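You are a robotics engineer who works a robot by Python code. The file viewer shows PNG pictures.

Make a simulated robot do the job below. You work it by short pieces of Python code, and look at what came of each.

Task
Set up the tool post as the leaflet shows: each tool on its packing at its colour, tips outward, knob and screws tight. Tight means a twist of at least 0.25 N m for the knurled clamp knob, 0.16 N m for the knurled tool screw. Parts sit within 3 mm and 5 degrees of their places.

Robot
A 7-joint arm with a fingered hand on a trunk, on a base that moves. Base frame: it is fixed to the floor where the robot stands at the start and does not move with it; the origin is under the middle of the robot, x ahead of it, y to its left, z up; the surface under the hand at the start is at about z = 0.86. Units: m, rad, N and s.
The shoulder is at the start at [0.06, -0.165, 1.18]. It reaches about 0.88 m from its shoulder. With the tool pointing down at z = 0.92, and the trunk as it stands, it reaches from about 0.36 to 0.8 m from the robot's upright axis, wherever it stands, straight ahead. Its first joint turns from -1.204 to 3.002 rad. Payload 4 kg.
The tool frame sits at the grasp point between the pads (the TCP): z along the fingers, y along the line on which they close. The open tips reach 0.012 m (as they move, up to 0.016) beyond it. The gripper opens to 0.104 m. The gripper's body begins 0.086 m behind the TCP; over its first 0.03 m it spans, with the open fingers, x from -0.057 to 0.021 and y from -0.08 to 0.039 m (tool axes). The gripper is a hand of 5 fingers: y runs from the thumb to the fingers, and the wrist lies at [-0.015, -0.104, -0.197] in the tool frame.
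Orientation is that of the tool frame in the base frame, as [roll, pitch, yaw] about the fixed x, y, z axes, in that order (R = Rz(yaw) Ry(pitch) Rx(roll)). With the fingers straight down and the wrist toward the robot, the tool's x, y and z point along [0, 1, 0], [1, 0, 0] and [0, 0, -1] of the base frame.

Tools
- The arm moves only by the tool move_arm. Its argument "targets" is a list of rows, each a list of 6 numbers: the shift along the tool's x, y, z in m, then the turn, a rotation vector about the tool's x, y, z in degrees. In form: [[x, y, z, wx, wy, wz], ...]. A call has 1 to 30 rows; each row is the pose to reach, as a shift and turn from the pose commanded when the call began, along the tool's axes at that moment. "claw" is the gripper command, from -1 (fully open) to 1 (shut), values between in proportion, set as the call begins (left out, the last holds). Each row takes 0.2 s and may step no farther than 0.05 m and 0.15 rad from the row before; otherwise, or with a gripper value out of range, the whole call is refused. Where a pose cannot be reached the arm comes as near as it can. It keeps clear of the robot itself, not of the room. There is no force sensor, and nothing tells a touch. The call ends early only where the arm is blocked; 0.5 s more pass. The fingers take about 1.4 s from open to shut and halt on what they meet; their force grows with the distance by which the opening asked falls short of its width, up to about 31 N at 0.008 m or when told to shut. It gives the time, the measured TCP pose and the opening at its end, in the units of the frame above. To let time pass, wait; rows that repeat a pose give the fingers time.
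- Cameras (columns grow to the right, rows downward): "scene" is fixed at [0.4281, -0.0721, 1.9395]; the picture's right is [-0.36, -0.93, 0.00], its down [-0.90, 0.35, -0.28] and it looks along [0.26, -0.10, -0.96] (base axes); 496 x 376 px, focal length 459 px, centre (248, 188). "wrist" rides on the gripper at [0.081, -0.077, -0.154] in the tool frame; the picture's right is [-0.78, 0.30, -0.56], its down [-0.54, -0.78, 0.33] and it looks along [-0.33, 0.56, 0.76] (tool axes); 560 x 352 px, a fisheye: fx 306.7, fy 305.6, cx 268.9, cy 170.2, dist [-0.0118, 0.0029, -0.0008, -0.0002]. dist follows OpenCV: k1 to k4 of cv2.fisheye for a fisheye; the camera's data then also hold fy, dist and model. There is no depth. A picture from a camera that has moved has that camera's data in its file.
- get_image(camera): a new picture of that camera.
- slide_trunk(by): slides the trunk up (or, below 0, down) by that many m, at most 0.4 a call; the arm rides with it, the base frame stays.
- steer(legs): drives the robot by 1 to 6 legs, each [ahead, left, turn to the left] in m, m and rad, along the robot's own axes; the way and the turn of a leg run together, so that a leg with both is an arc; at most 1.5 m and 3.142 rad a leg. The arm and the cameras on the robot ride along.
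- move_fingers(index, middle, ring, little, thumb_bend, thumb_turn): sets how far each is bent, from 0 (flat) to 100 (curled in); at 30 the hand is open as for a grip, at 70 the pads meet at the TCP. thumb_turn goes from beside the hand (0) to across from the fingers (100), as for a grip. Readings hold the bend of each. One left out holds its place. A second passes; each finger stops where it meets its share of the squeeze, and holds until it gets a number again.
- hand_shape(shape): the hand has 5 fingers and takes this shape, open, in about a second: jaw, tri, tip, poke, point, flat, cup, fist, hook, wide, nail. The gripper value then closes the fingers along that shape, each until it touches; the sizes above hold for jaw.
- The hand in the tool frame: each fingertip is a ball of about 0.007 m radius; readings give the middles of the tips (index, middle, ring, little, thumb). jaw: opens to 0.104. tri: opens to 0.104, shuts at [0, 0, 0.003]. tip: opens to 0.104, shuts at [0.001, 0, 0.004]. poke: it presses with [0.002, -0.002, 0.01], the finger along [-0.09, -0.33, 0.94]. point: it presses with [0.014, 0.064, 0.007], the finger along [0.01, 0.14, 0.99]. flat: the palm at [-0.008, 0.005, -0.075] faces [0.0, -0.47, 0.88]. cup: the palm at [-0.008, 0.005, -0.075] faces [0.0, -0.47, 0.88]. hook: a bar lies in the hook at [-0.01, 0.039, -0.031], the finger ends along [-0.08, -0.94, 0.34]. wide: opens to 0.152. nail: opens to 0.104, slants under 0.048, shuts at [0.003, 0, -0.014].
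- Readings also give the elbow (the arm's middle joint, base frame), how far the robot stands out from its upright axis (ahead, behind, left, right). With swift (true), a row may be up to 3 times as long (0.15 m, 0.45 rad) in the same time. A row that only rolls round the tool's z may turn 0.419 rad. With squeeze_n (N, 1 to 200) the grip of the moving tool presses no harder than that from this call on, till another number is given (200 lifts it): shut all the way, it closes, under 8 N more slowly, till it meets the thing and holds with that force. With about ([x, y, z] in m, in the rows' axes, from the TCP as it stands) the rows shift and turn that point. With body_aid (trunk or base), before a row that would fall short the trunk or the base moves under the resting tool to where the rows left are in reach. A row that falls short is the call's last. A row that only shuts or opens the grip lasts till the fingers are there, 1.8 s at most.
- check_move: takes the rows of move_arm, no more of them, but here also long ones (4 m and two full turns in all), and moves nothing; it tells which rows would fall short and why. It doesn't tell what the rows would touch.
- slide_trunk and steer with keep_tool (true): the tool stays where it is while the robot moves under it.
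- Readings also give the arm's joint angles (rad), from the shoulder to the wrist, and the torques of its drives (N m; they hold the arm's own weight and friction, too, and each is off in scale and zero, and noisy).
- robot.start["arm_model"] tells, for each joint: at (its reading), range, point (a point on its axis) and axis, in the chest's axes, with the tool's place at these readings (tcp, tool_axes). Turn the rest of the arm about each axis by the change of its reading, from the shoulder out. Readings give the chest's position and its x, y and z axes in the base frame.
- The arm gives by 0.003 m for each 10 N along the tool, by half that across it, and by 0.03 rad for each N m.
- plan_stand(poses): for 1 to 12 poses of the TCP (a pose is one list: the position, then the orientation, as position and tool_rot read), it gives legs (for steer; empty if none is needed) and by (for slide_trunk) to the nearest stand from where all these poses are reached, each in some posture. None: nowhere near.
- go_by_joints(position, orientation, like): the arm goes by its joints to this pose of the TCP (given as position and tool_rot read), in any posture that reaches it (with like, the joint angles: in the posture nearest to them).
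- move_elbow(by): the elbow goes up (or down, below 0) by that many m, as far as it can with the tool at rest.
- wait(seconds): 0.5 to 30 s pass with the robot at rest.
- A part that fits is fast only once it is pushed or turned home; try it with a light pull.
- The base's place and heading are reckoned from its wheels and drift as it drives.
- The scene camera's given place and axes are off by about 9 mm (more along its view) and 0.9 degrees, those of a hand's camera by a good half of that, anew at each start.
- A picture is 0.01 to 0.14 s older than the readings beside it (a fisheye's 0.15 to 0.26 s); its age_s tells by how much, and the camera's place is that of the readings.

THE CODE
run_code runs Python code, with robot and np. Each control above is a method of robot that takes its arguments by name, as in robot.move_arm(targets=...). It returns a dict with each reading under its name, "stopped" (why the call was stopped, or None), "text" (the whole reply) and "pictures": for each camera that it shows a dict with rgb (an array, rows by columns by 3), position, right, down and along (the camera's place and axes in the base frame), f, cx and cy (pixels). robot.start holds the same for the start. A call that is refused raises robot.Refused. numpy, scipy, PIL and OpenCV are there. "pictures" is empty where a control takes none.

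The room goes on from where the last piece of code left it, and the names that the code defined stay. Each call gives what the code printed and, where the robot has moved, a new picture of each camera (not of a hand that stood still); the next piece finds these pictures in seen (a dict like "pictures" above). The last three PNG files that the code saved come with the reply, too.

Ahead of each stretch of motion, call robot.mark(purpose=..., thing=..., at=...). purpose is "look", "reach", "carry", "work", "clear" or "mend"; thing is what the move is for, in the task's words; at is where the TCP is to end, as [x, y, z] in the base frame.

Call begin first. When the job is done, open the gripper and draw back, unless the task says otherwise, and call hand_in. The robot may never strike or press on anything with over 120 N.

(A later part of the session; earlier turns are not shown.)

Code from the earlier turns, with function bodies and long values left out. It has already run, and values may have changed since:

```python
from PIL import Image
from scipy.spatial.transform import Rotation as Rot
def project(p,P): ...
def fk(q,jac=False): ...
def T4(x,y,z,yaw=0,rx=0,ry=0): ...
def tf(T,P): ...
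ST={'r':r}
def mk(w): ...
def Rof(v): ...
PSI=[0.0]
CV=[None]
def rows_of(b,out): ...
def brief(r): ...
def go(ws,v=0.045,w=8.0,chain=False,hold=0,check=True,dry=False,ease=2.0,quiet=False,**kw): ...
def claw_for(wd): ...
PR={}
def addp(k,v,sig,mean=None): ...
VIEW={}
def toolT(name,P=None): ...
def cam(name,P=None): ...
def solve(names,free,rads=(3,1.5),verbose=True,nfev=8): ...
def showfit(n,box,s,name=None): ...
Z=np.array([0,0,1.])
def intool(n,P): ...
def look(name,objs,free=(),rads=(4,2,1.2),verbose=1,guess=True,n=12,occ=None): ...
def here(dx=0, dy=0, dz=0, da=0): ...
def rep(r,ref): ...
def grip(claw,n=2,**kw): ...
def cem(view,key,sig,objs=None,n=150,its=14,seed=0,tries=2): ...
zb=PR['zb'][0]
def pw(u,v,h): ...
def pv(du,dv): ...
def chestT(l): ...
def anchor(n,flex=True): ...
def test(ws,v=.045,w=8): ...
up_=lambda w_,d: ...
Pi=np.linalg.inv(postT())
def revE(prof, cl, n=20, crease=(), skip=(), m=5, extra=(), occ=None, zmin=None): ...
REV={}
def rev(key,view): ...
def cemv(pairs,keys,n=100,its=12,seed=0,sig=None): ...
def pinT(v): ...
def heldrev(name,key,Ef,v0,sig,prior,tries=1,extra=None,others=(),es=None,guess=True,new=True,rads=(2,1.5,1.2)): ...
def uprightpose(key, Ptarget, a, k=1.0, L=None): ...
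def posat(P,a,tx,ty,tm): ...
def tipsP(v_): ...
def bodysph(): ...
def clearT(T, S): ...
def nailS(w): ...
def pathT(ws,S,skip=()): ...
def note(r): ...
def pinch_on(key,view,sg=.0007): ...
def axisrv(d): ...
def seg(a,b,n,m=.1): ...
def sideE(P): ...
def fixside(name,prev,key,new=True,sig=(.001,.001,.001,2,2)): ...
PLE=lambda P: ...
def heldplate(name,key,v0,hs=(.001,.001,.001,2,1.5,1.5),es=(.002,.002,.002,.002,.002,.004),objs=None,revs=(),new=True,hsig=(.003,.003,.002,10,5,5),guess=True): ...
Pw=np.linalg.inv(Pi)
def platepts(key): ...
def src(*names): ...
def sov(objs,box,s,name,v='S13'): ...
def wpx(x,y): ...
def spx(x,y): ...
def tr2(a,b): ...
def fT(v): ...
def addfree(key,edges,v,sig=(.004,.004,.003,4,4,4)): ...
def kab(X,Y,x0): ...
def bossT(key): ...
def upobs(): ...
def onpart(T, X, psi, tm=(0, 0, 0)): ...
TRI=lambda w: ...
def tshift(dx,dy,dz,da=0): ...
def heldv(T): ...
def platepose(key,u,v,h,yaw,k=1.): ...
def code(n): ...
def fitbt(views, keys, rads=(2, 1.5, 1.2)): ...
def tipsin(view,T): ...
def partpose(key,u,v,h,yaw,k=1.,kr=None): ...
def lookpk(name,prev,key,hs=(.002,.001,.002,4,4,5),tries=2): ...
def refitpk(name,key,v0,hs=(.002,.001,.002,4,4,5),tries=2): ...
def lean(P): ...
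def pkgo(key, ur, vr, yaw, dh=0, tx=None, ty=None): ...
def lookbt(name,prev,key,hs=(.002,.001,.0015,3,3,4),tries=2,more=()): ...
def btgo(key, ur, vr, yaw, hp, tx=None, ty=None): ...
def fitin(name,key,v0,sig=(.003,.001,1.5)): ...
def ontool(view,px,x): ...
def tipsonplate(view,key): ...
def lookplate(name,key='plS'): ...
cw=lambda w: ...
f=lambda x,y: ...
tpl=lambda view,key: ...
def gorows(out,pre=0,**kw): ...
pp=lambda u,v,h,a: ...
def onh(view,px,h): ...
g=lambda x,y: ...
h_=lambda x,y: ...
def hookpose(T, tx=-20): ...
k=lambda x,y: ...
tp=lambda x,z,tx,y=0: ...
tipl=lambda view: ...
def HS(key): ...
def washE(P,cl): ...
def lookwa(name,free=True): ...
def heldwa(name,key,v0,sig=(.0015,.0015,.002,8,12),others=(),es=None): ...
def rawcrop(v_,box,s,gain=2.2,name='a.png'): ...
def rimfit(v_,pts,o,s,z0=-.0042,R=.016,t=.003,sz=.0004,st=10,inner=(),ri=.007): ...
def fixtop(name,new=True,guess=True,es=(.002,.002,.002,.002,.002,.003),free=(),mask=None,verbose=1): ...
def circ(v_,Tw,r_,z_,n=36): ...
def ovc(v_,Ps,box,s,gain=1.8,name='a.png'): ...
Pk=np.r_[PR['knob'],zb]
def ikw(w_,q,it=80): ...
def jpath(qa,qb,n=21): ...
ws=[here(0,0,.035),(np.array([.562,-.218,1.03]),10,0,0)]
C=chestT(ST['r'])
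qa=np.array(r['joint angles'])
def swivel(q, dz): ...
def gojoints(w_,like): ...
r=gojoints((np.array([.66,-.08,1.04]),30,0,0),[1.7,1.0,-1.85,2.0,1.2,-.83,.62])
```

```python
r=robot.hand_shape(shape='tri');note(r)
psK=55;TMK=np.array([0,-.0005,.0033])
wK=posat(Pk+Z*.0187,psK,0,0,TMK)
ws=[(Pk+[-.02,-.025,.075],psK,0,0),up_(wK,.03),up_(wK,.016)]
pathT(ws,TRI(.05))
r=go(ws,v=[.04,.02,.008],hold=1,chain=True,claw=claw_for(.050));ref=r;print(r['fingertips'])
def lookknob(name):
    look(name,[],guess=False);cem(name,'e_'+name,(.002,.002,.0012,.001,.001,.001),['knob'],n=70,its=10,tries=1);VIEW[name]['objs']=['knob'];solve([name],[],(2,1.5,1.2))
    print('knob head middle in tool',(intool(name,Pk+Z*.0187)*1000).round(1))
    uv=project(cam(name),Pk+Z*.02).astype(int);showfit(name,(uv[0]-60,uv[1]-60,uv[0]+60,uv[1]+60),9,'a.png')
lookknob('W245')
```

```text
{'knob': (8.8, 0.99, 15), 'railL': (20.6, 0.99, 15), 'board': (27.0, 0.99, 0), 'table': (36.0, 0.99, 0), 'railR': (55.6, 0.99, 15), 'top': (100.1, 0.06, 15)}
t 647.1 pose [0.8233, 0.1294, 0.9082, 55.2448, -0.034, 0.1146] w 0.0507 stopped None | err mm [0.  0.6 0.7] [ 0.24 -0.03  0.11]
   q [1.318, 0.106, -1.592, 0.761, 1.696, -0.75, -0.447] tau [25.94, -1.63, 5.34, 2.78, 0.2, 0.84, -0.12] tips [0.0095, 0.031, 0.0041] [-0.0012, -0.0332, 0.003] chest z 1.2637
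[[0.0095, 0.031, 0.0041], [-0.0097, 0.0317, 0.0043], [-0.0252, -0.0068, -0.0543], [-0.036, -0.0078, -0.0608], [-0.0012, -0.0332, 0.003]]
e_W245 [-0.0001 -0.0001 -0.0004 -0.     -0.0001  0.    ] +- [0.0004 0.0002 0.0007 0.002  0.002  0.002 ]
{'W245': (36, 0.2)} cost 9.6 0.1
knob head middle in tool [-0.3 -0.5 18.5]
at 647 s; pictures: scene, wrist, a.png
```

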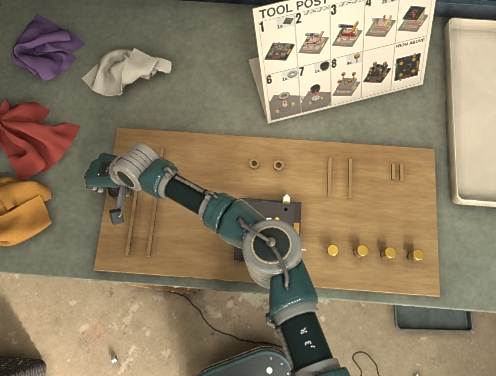

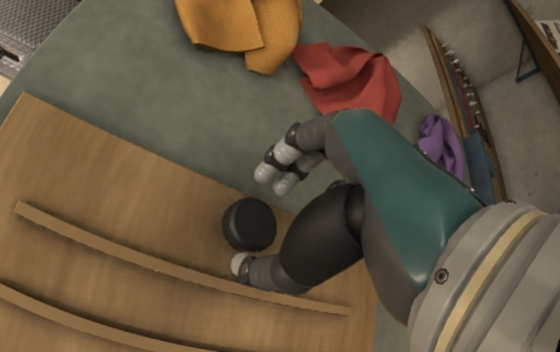

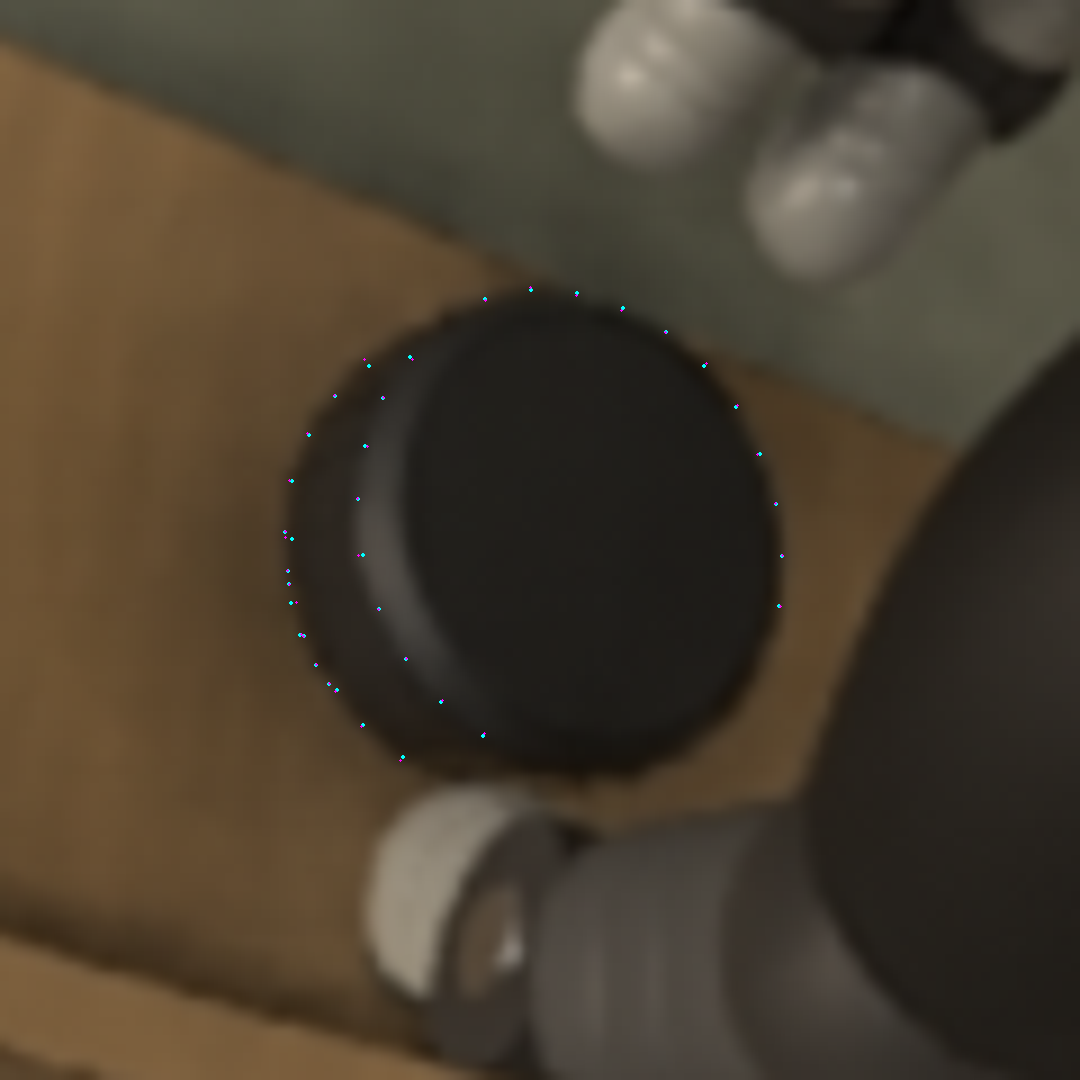

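```python
anchor('W245',flex=False)
r=go([tshift(0,0,15.0)],v=.005,hold=1,chain=True);rep(r,ref)
lookknob('W246');kin=intool('W246',Pk)
r=grip(1,n=5,squeeze_n=16);rep(r,ref);print(r['fingertips'])
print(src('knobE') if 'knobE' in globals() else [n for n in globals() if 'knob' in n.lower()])
import inspect
lookknob('W247')
```

```text
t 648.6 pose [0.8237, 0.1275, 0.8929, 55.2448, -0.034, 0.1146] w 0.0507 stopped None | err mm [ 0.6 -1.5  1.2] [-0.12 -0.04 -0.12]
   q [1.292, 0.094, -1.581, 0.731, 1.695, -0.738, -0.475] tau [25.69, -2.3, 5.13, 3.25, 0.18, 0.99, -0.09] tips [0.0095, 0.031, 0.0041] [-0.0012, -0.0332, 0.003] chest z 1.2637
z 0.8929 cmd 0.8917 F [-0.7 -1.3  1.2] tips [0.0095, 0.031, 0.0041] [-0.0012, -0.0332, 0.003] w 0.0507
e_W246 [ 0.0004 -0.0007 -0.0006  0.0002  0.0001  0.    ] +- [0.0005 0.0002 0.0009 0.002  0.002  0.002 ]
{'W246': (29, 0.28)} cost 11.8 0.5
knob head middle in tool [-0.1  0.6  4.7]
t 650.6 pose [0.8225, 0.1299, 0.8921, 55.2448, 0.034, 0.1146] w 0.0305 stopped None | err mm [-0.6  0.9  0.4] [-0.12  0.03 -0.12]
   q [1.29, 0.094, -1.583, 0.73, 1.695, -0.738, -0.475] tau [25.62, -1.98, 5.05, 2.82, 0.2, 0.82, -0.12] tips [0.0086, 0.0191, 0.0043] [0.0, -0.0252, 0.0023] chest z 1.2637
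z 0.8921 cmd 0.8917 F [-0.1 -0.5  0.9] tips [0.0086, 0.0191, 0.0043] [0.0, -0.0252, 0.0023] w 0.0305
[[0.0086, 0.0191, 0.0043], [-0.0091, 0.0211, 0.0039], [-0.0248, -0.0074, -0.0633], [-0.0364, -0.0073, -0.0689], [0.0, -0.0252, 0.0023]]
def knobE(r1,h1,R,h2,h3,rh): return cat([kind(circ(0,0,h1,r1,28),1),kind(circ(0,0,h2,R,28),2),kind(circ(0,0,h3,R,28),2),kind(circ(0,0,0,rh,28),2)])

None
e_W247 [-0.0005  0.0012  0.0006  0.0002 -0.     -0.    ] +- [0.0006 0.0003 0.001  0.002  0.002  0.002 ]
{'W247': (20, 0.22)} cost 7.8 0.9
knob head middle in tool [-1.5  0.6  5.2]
at 651 s; pictures: scene, wrist, a.png
```

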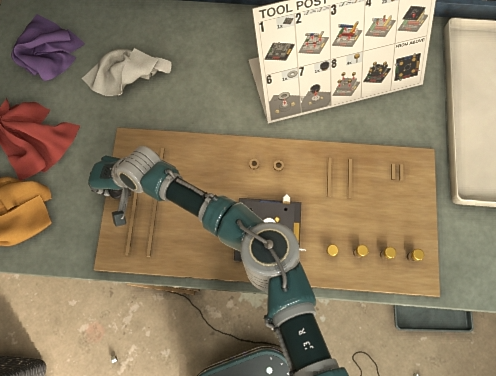

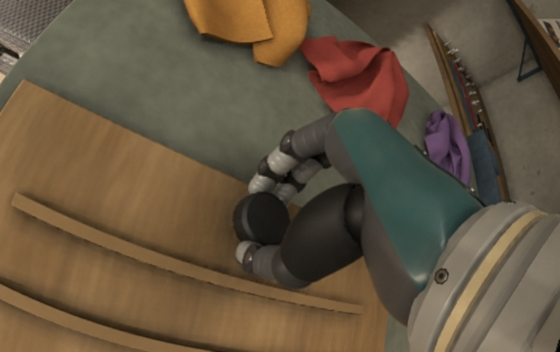

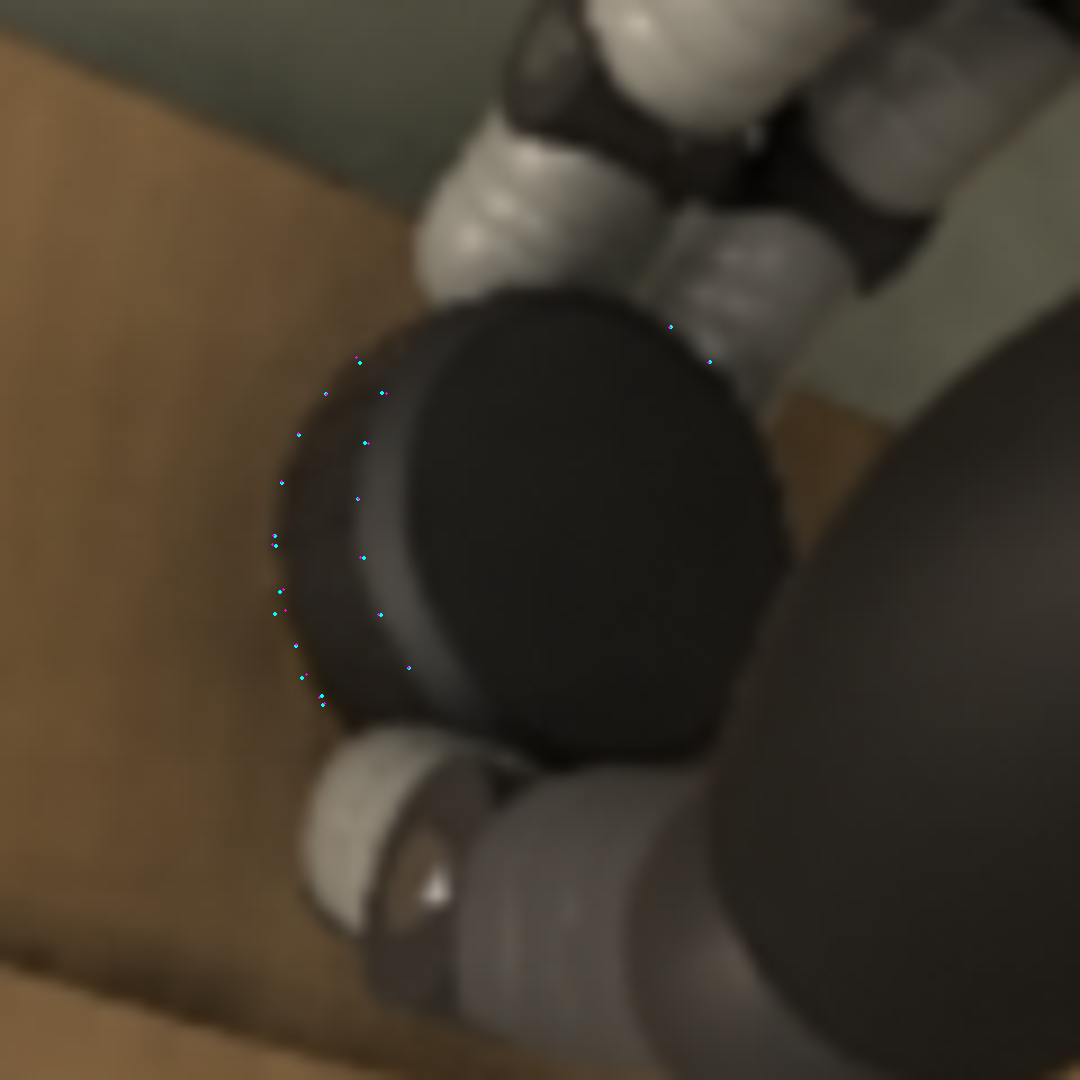

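```python
ring=lambda Tw,r_,z_,n=36:tf(Tw,np.c_[r_*np.cos(np.arange(n)*2*np.pi/n),r_*np.sin(np.arange(n)*2*np.pi/n),np.zeros(n)+z_])
import re
for n in range(1,200):
    c=code(n) or ''
    m=re.search(r'^def circ\(.*?(?=^\S)',c+'\nX',re.S|re.M)
    if m: print(n,m.group(0));exec(m.group(0),globals())
addp('KN',[.0158,.0275,.0183,.0249,.0125,.0121],[.001,.0015,.0005,.001,.001,.0008])
def knE(P,cl):
    r1,h1,R,h2,h3,rh=P['KN'];return revE([(r1,h1),(R,h2),(R,h3),(rh,h3),(rh,0)],cl,n=28,crease=(0,1),skip=(3,),m=3)
addp('kn0',PR['knob'],[.002,.002]);REV['kn0']=((lambda P,v:T4(P['kn0'][0],P['kn0'][1],zb,0)),knE)
vs=['W245','W246','W206','W225','W227','W228','W219']
for v_ in vs:
    V=VIEW[v_];V['objs']=[x for x in V['objs'] if x!='knob' and '@' not in x]+[rev('kn0',v_)];V['M']={}
print(cemv([(v_,rev('kn0',v_)) for v_ in ('W245','W246')],['KN'],n=60,its=8))
for v_ in vs[2:]: VIEW[v_]['objs']=[rev('kn0',v_)];cemv([(v_,rev('kn0',v_))],['e_'+v_],n=40,its=8,sig=[.0015,.0015,.0005,.001,.001,.001])
solve(vs,['KN','kn0'],(2,1.5,1.2))
ims=[]
for v_ in('W245','W246','W225','W228'):
    uv=project(cam(v_),Pk+Z*.016).astype(int);ims.append(showfit(v_,(uv[0]-40,uv[1]-40,uv[0]+40,uv[1]+40),8))
im=Image.new('RGB',(1280,1280))
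for i,x in enumerate(ims): im.paste(x,((i%2)*640,(i//2)*640))
im.save('a.png')
```

```text
13 def circ(cx,cy,z,r,n=16):
    a=np.arange(n)*2*np.pi/n;N=np.c_[np.cos(a),np.sin(a),0*a]
    return N*r+[cx,cy,z],np.c_[-np.sin(a),np.cos(a),0*a],N

(np.float64(73.4), array([0.0164, 0.0278, 0.0186, 0.0252, 0.0128, 0.0124]))
KN [0.0166 0.0272 0.0188 0.0248 0.0126 0.0125] +- [0.0001 0.0002 0.0001 0.0002 0.0002 0.0001]
kn0 [0.8235 0.1284] +- [0.0008 0.0007]
e_W245 [ 0.0001 -0.0003 -0.0007 -0.0001 -0.0003 -0.    ] +- [0.0008 0.0007 0.0009 0.002  0.002  0.002 ]
e_W246 [ 0.001  -0.0009 -0.0013  0.0004 -0.0001  0.    ] +- [0.0008 0.0007 0.001  0.002  0.002  0.002 ]
e_W206 [-0.0013  0.0004 -0.0003 -0.0001 -0.0005 -0.0001] +- [0.0009 0.0008 0.0009 0.0019 0.002  0.003 ]
e_W225 [-0.0002  0.0009 -0.0001 -0.0009 -0.0003 -0.0002] +- [0.0008 0.0008 0.0009 0.0019 0.0019 0.002 ]
e_W227 [-0.0008 -0.001   0.0001  0.     -0.0002  0.0001] +- [0.0013 0.001  0.0009 0.0019 0.002  0.003 ]
e_W228 [-0.0013  0.0006 -0.      0.0003 -0.0003 -0.0004] +- [0.0014 0.001  0.0008 0.0019 0.002  0.003 ]
e_W219 [-0.0013  0.0012  0.0004 -0.0004 -0.0002 -0.0002] +- [0.0008 0.0008 0.001  0.0019 0.002  0.003 ]
{'W245': (57, 0.25), 'W246': (44, 0.23), 'W206': (70, 0.21), 'W225': (74, 0.28), 'W227': (74, 0.15), 'W228': (73, 0.2), 'W219': (78, 0.35)} cost 190.4 5.5
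at 651 s; pictures: a.png
```

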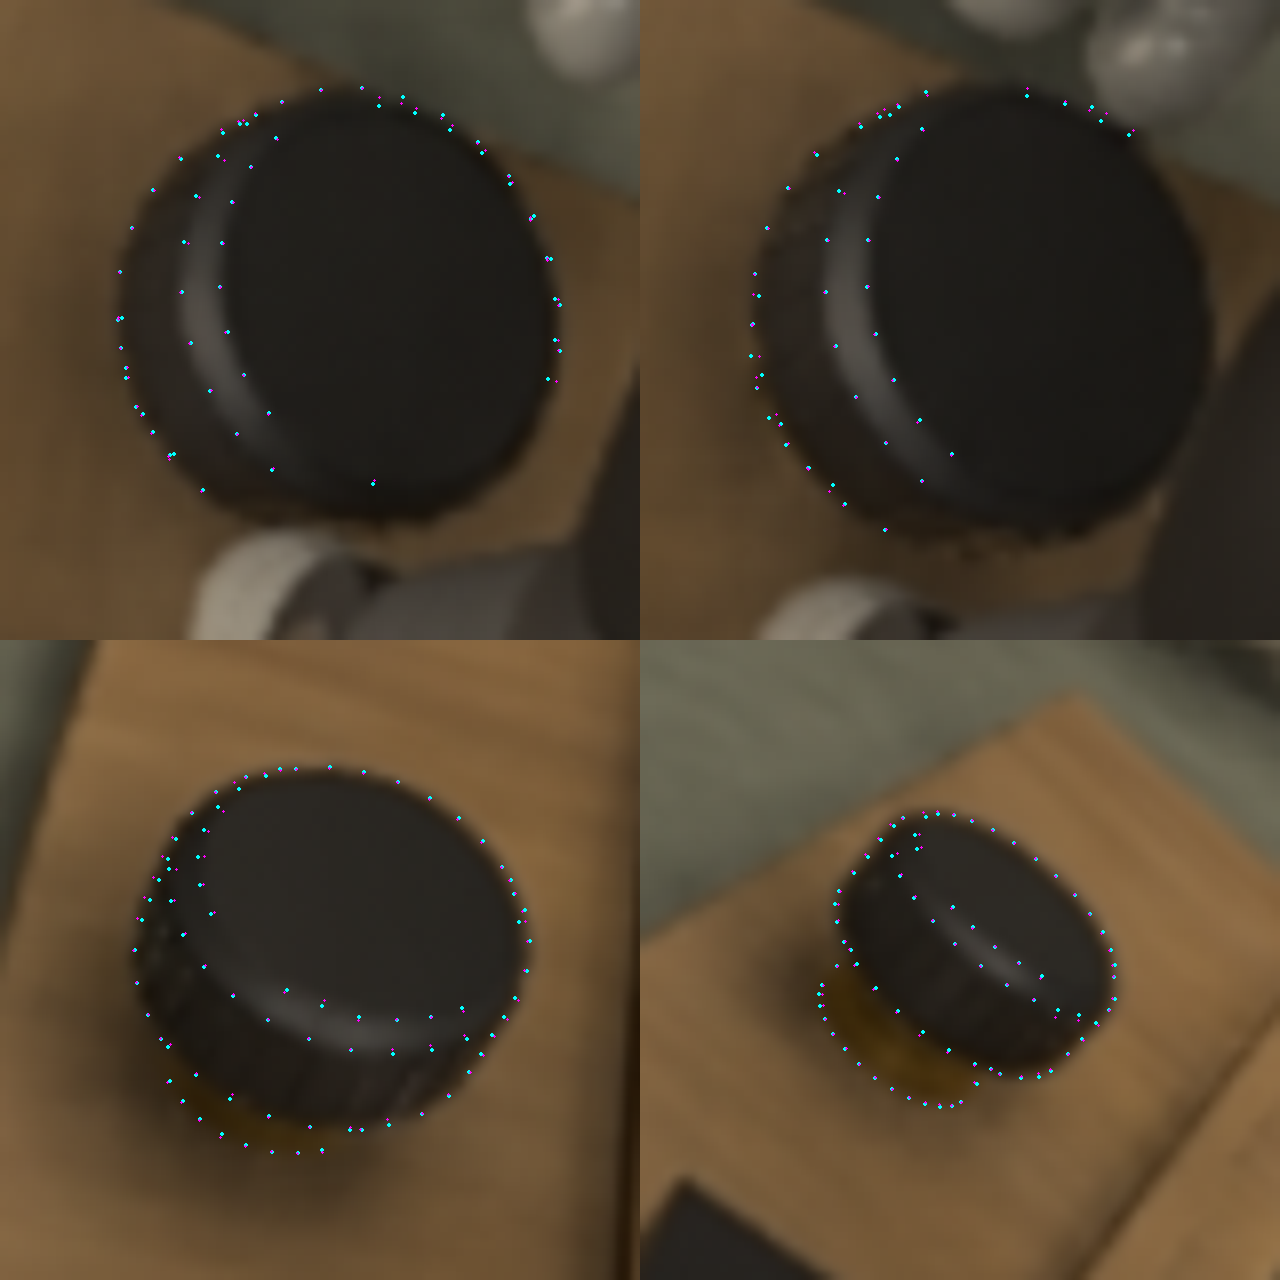

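```python
robot.mark(purpose='carry',thing='knurled clamp knob',at=[float(x) for x in pw(0,0,91.3+22)])
r=go([here(0,0,.012),(CV[0][:3]+Z*.045+pv(-8,-25),psK+12,0,0)],v=[.006,.015],chain=True);rep(r,ref)
def heldkn(name,key,v0,sig=(.001,.001,.001,3,3),new=True):
    o_=heldrev(name,key,knE,v0,sig,(.003,.003,.0015,5,5),new=new)
    uv=project(cam(name),tf(toolT(name),[0,0,.002])).astype(int);showfit(name,(uv[0]-55,uv[1]-55,uv[0]+55,uv[1]+55),9,'a.png')
print(kin)
heldkn('W248','hk248',[-.001,.0003,.0234,0,0])
```

```text
t 653.1 pose [0.8072, 0.1101, 0.9385, 66.647, -0.1485, -0.2865] w 0.0305 stopped None | err mm [2.  0.3 1.8] [-0.35 -0.15 -0.29]
   q [1.351, 0.204, -1.548, 0.881, 1.796, -0.86, -0.661] tau [25.52, -2.0, 6.15, 2.57, 0.38, 0.78, -0.1] tips [0.0086, 0.0191, 0.0043] [0.0, -0.0252, 0.0023] chest z 1.2617
z 0.9385 cmd 0.9367 F [ 0.6 -0.1 -0.9] tips [0.0086, 0.0191, 0.0043] [0.0, -0.0252, 0.0023] w 0.0305
[-0.0001  0.0006  0.0234]
(np.float64(23.5), array([-0.0014,  0.0006,  0.0235,  0.9826, -0.1794]))
hk248 [-0.0017  0.0013  0.0237 -0.9668  0.4907] +- [0.0004 0.0007 0.001  0.7764 0.6851]
e_W248 [ 0.  0. -0.  0. -0. -0.] +- [0.0015 0.0015 0.0015 0.002  0.002  0.002 ]
{'W248': (29, 0.24)} cost 11.2 0.2
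at 653 s; pictures: scene, wrist, a.png
```

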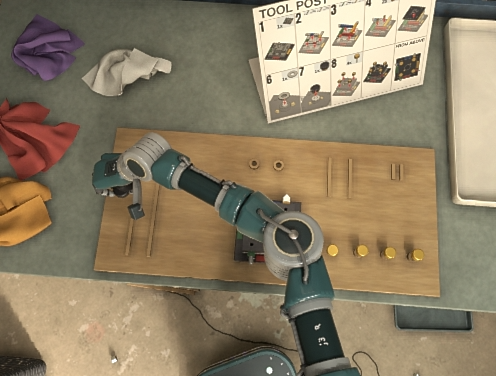

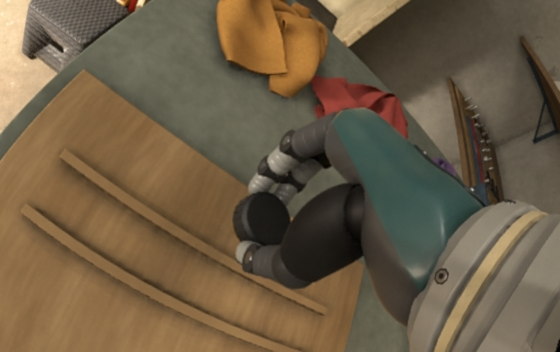

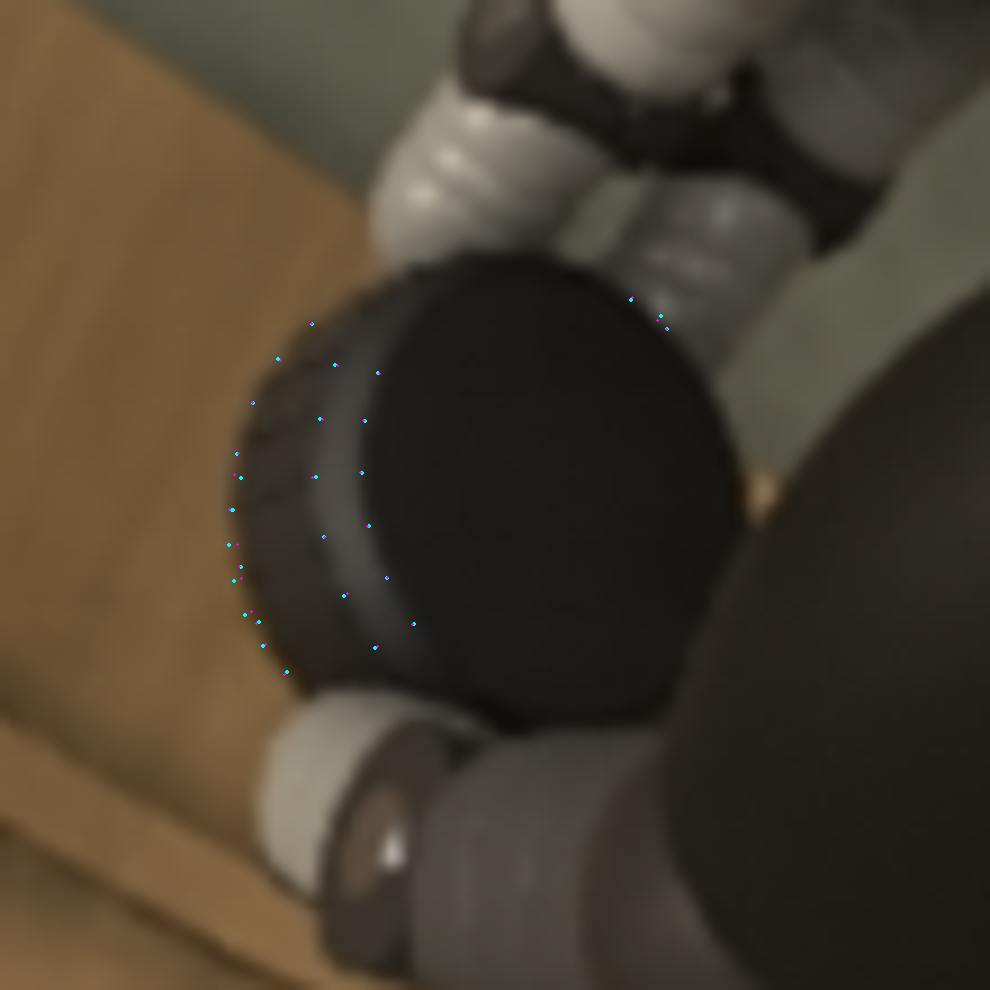

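```python
PR['hk248'][:]=[-.0015,.0009,.0235,0,0]
psS=200
wh=uprightpose('hk248',pw(0,0,96.5),psS,L=0)
ws=[(pw(25,190,128),125,0,0),up_(wh,.014),wh]
pathT(ws,np.r_[TRI(.034),[[-.0015,.001,.011,.0125]]])
r=go(ws,v=[.03,.025,.006],w=8.4,hold=1,chain=True);ref=r
fixtop('W249',guess=False)
def freemask(name):
    VIEW[name]['p']['polys0']=VIEW[name]['p']['polys']
T=Pi@toolT('W249')@pinT(PR['hk248']);print('knob',(T[:3,3]*1000).round(1),np.degrees(T[:2,2]).round(1))
Tw=toolT('W249')@pinT(PR['hk248'])
ovc('W249',[(ring(Tw,.0166,.0272),'red'),(ring(Tw,.0188,.0126),'red'),(ring(Pw,.016,.0796,24),'cyan')],(195,160,315,280),9,gain=2.2)
```

```text
{'post': (5.5, 0.99, 103), 'knob': (18.9, 0.0, 103), 'boss': (20.0, 0.99, 103), 'pinA': (31.9, 0.99, 103), 'pinB': (31.9, 0.99, 103), 'top': (34.9, 0.99, 103)}
t 657.5 pose [0.6054, -0.1765, 0.9905, 199.5262, 0.034, -0.0] w 0.0304 stopped None | err mm [-3.2  2.2  1. ] [-0.47  0.03 -0.  ]
   q [1.611, 0.689, -1.854, 1.473, 1.885, -1.909, -2.712] tau [20.65, -1.84, 6.3, 0.49, 0.26, -0.93, -0.13] tips [0.0086, 0.0191, 0.0043] [0.0, -0.0252, 0.0023] chest z 1.264
e_W249 [ 0.0014 -0.0027 -0.0001  0.0007  0.0009  0.0026] +- [0.0002 0.0001 0.0002 0.0016 0.0015 0.0012]
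{'W249': (140, 0.2)} cost 40.0 6.3
knob [-0.7  0.4 98.1] [-0.1  0. ]
at 658 s; pictures: scene, wrist, a.png
```

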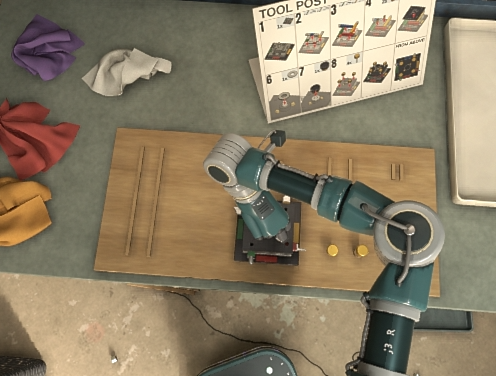

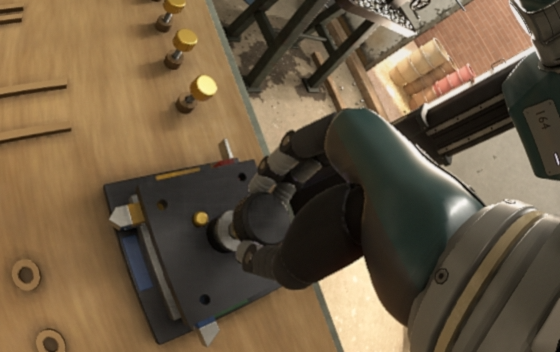

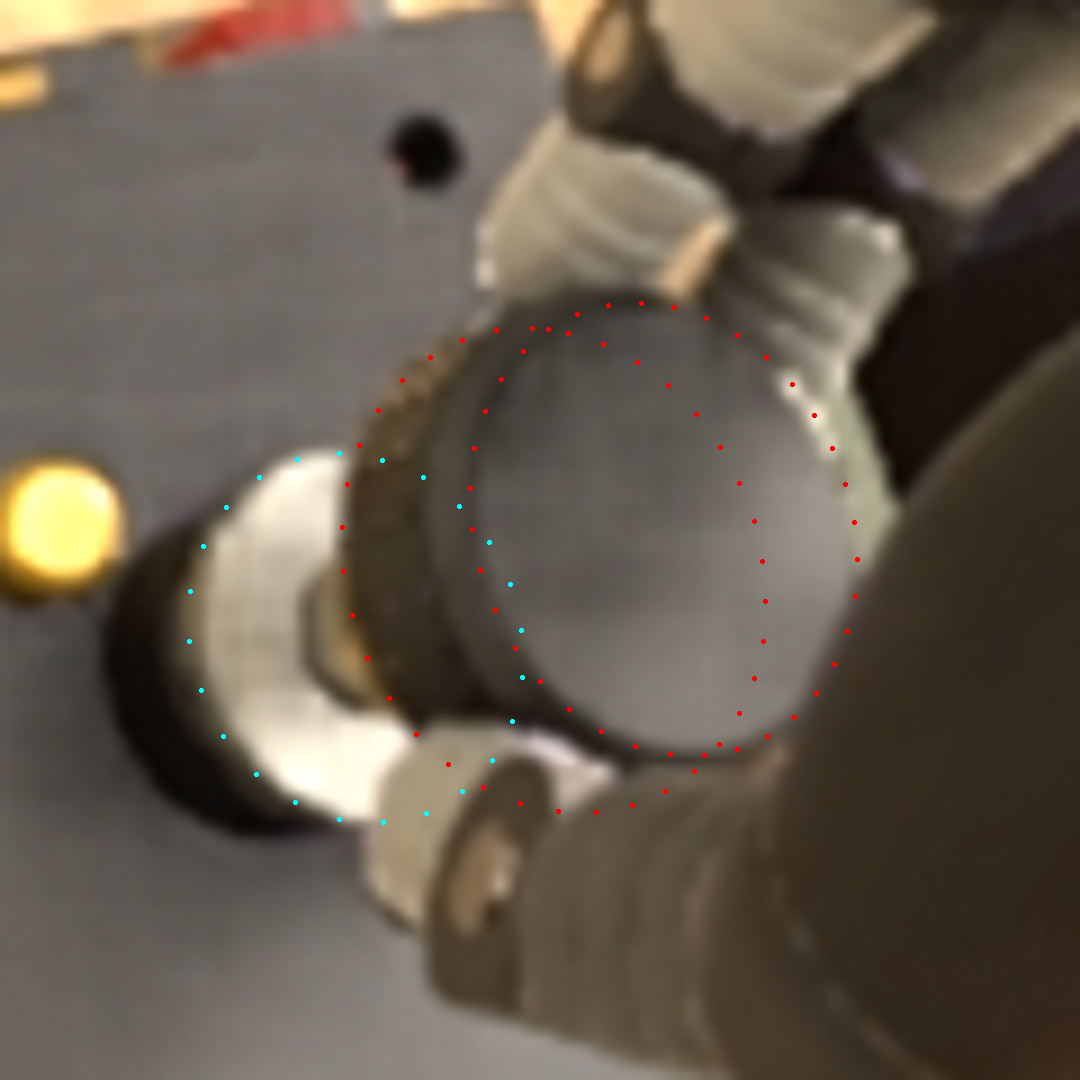

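```python
anchor('W249',flex=False)
r=go([uprightpose('hk248',pw(0,0,94),psS,L=0),uprightpose('hk248',pw(0,0,88),psS,L=0)],v=.002,w=2,hold=1,chain=True,check=False);rep(r,ref)
def knpost(name,key,v0,fit=True,sig=(.0007,.0007,.001,2,2),guess=True):
    fixtop(name,guess=guess,verbose=0)
    if fit:
        addp(key,v0,(.002,.002,.001,3,3));REV[key]=((lambda P,v:toolT(v,P)@pinT(P[key])),knE);o_=rev(key,name)
        print(cemv([(name,o_)],[key],n=80,its=10,sig=sig))
    else: addp(key,v0,.001)
    T=Pi@toolT(name)@pinT(PR[key]);print('knob',(T[:3,3]*1000).round(1),np.degrees(T[:2,2]).round(1),'e',PR['e_'+name].round(4))
    Tw=toolT(name)@pinT(PR[key])
    ovc(name,[(ring(Tw,.0166,.0272),'red'),(ring(Tw,.0188,.0126),'red'),(ring(Pw,.016,.0796,24),'cyan')],(195,160,315,280),8,gain=2.2);return T
knpost('W250','hk250',PR['hk248'])
```

```text
t 659.7 pose [0.6072, -0.1777, 0.9801, 199.9845, 0.0233, -0.1719] w 0.0296 stopped None | err mm [-1.4  1.  -0.9] [-0.02  0.02 -0.17]
   q [1.592, 0.686, -1.857, 1.463, 1.869, -1.899, -2.73] tau [21.75, -1.18, 6.33, 0.28, 0.12, -0.86, -0.1] tips [0.0086, 0.0191, 0.0043] [0.0005, -0.024, 0.0038] chest z 1.264
z 0.9801 cmd 0.981 F [-1.   0.4 -0.5] tips [0.0086, 0.0191, 0.0043] [0.0005, -0.024, 0.0038] w 0.0296
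(np.float64(14.7), array([-0.0013,  0.0013,  0.0233, -0.3604,  0.8711]))
knob [-0.2 -1.  87.5] [-0.3  0.9] e [-0.     -0.0014 -0.0005  0.001   0.0003  0.0031]
at 660 s; pictures: scene, wrist, a.png
```

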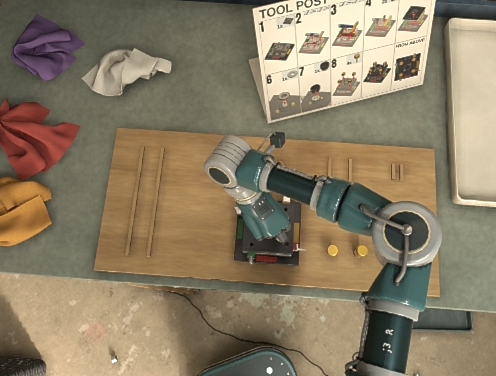

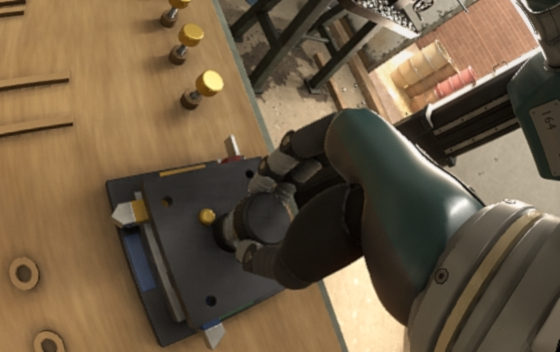

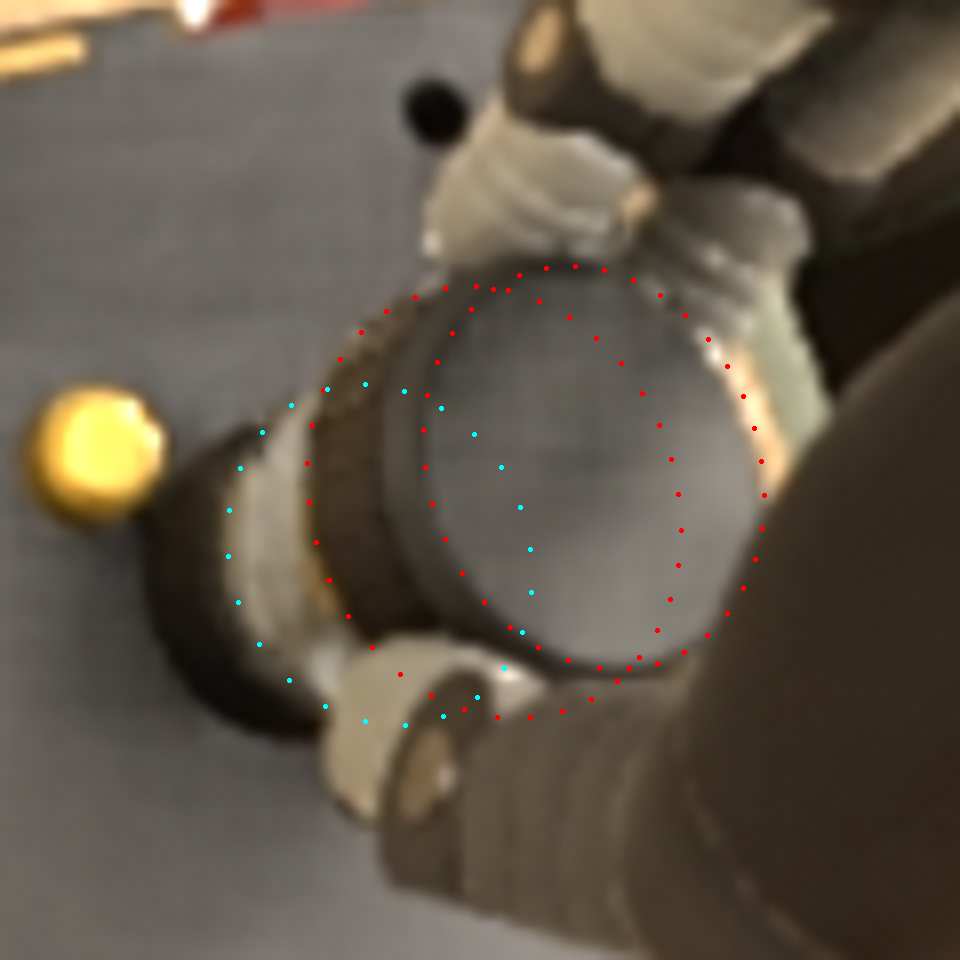

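```python
v=CV[0]
r=go([(v[:3]+pv(0.1,.7)-Z*.005,v[3],v[4],v[5])],v=.002,ease=1,hold=1,chain=True,check=False);rep(r,ref)
knpost('W251','hk251',PR['hk248'])
```

```text
t 660.8 pose [0.607, -0.1789, 0.9804, 199.9845, 0.0233, -0.0573] w 0.031 stopped None | err mm [-2.  -0.8  4.4] [-0.02  0.02 -0.06]
   q [1.588, 0.681, -1.855, 1.452, 1.864, -1.899, -2.735] tau [16.62, -2.18, 5.01, 0.1, -0.14, 1.09, -0.25] tips [0.0086, 0.0212, 0.0038] [0.0011, -0.0238, 0.002] chest z 1.2636
z 0.9804 cmd 0.976 F [-3.7 -2.1 11.7] tips [0.0086, 0.0212, 0.0038] [0.0011, -0.0238, 0.002] w 0.031
(np.float64(12.4), array([-0.0021,  0.0009,  0.0232,  0.3758,  1.4798]))
knob [-0.1  0.  86.9] [-1.3  0.8] e [ 0.0002 -0.0018 -0.0004  0.001   0.0005  0.002 ]
at 661 s; pictures: scene, wrist, a.png
```

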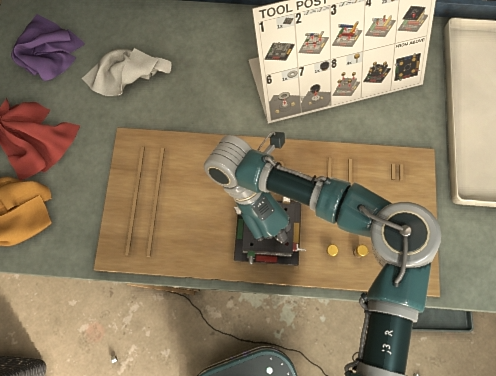

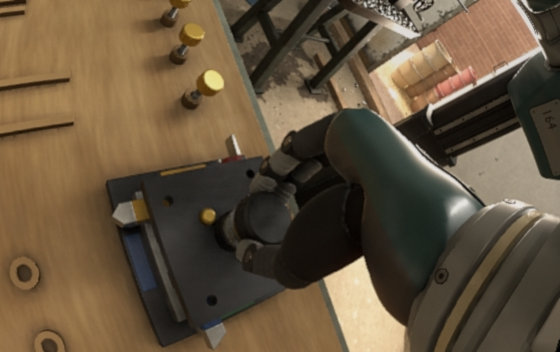

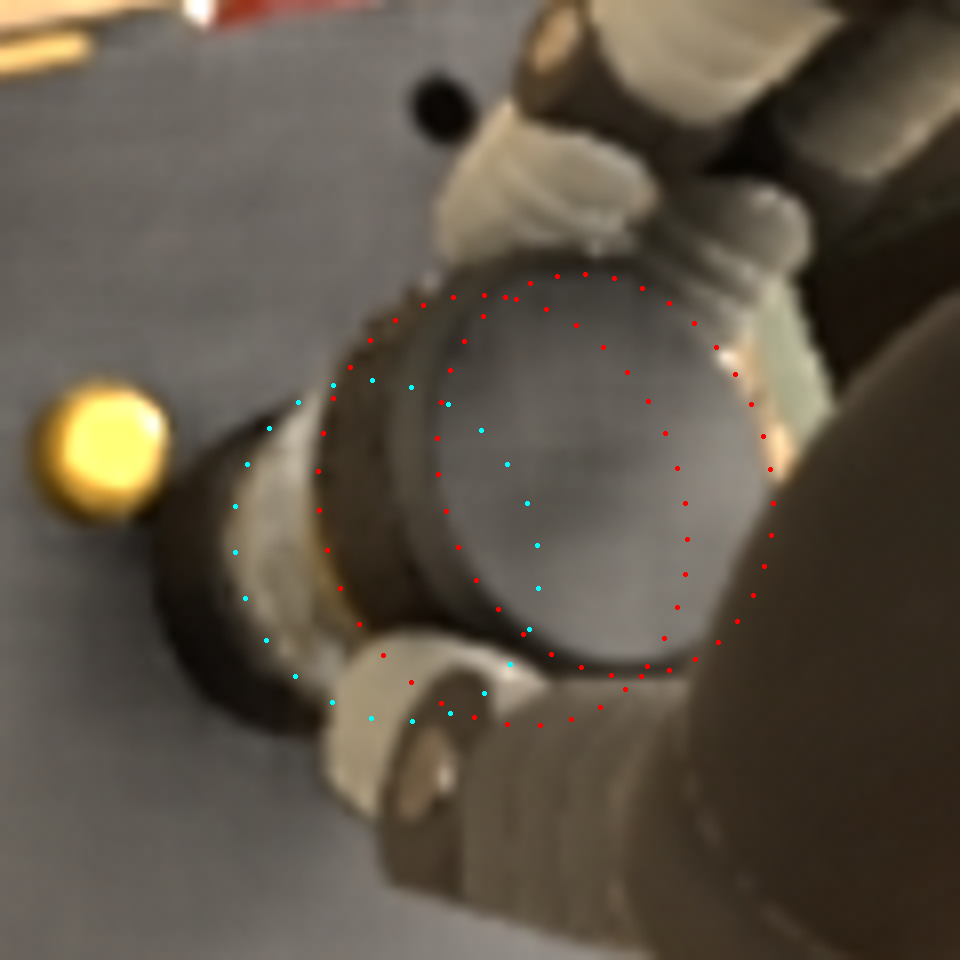

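```python
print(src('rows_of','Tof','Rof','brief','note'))
def helix(psi1,step,tm=(0,0,0),dz=0,dxy=(0,0),ease=2):
    v=CV[0];tm=np.array(tm,float);P0=v[:3]+Rof(v)@tm;n=int(np.ceil(abs(psi1-v[3])/step+ease*.5))
    w=np.minimum(np.minimum(np.arange(1,n+1),np.arange(n,0,-1))/ease,1.);s=np.cumsum(w)/w.sum();out=[]
    for k in s:
        a=v[3]+k*(psi1-v[3]);x=posat(P0+np.r_[np.array(dxy)*min(1,3*k),dz*k],a,0,0,tm);out.append(mk(x))
    return np.array(out)
for e_ in(-90,-100,-110):
    out=helix(e_,15,(-.0017,.0009,0));print(e_,len(out),np.abs(np.diff(out[:,3])).max().round(1),robot.check_move(targets=rows_of(CV[0],out))['text'].split('\n')[0][:300])
```

```text
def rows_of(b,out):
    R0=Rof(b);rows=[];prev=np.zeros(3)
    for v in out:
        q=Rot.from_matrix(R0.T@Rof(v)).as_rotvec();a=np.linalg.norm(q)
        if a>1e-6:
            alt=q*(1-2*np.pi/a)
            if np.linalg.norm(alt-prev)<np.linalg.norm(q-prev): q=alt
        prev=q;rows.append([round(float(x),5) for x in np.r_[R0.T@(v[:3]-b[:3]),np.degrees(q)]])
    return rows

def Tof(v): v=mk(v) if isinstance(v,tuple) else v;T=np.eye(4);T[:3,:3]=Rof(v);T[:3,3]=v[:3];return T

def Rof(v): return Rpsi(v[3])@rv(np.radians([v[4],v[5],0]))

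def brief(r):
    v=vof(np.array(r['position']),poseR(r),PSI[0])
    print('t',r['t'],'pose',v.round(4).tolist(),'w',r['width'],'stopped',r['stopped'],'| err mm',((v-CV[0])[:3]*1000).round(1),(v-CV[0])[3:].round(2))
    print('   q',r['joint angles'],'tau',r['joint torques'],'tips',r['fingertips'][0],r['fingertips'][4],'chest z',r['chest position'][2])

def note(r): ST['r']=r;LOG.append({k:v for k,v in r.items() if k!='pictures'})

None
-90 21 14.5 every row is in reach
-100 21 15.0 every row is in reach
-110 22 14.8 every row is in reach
at 661 s; pictures: scene, wrist
```

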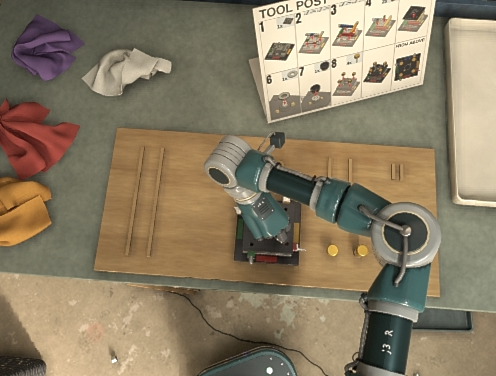

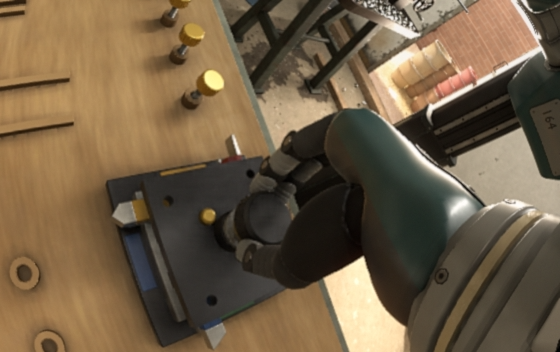

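```python
for v_ in('W232','W233','W234','W235','W241','W242','W243','W244','W249','W250','W251'):
    r_=VIEW[v_]['p']['r'];print(v_,((toolT(v_)[:3,3]-np.array(r_['position']))*1000).round(1))
print(CV[0],PR['post'])
```

```text
W232 [ 0.3 -1.  -0.3]
W233 [ 0.6 -2.3 -0.7]
W234 [ 1.  -2.2  0.1]
W235 [-0.1 -1.4 -2.9]
W241 [ 0.8  0.5 -0.2]
W242 [0.2 0.2 0.2]
W243 [-0.2 -0.4 -0.6]
W244 [ 1.  -0.  -0.1]
W249 [ 2.7 -1.5  0.6]
W250 [ 1.1 -1.5  0.1]
W251 [ 1.7 -0.3 -0.8]
[  0.609   -0.1781   0.976  200.      -0.      -0.    ] [  0.6072  -0.1776 -25.267 ]
at 661 s; pictures: none, as the robot has not moved
```

```python
CV[0]=CV[0]+np.r_[.0005,-.0007,-.0016,0,0,0];AX=np.array([.6064,-.1767])
tm=np.array([-.0017,.0009,0]);P0=CV[0][:3]+Rof(CV[0])@tm
out=helix(-100,15,tm,dz=.0015,dxy=AX-P0[:2])
robot.mark(purpose='work',thing='knurled clamp knob (screw it on)',at=[float(x) for x in out[-1][:3]])
r=gorows(out,swift=True);print(r['elbow'],r['fingertips'])
knpost('W252','hk252',PR['hk251'],sig=(.001,.001,.002,2,2),guess=False)
```

```text
t 665.4 pose [0.6082, -0.1774, 0.9776, -99.8557, -0.3204, 0.2865] w 0.0302 stopped None | err mm [-0.  -1.3  1.7] [ 0.14 -0.32  0.29]
   q [1.597, 0.723, -1.871, 1.833, 1.319, -1.915, 2.84] tau [16.11, -2.34, 5.88, 2.75, 0.63, -0.29, -0.2] tips [0.0086, 0.0212, 0.0038] [0.0008, -0.0234, 0.0019] chest z 1.2665
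[0.4479, -0.3334, 1.2684] [[0.0086, 0.0212, 0.0038], [-0.0074, 0.0223, 0.0041], [-0.0251, -0.0038, -0.0659], [-0.0367, -0.0057, -0.0707], [0.0008, -0.0234, 0.0019]]
(np.float64(14.5), array([-0.0021,  0.0009,  0.0229, -0.1848,  1.0739]))
knob [-0.2  0.  85.7] [-1.4 -0.1] e [ 0.0005 -0.0021  0.0002  0.002   0.0006 -0.0092]
at 665 s; pictures: scene, wrist, a.png
```

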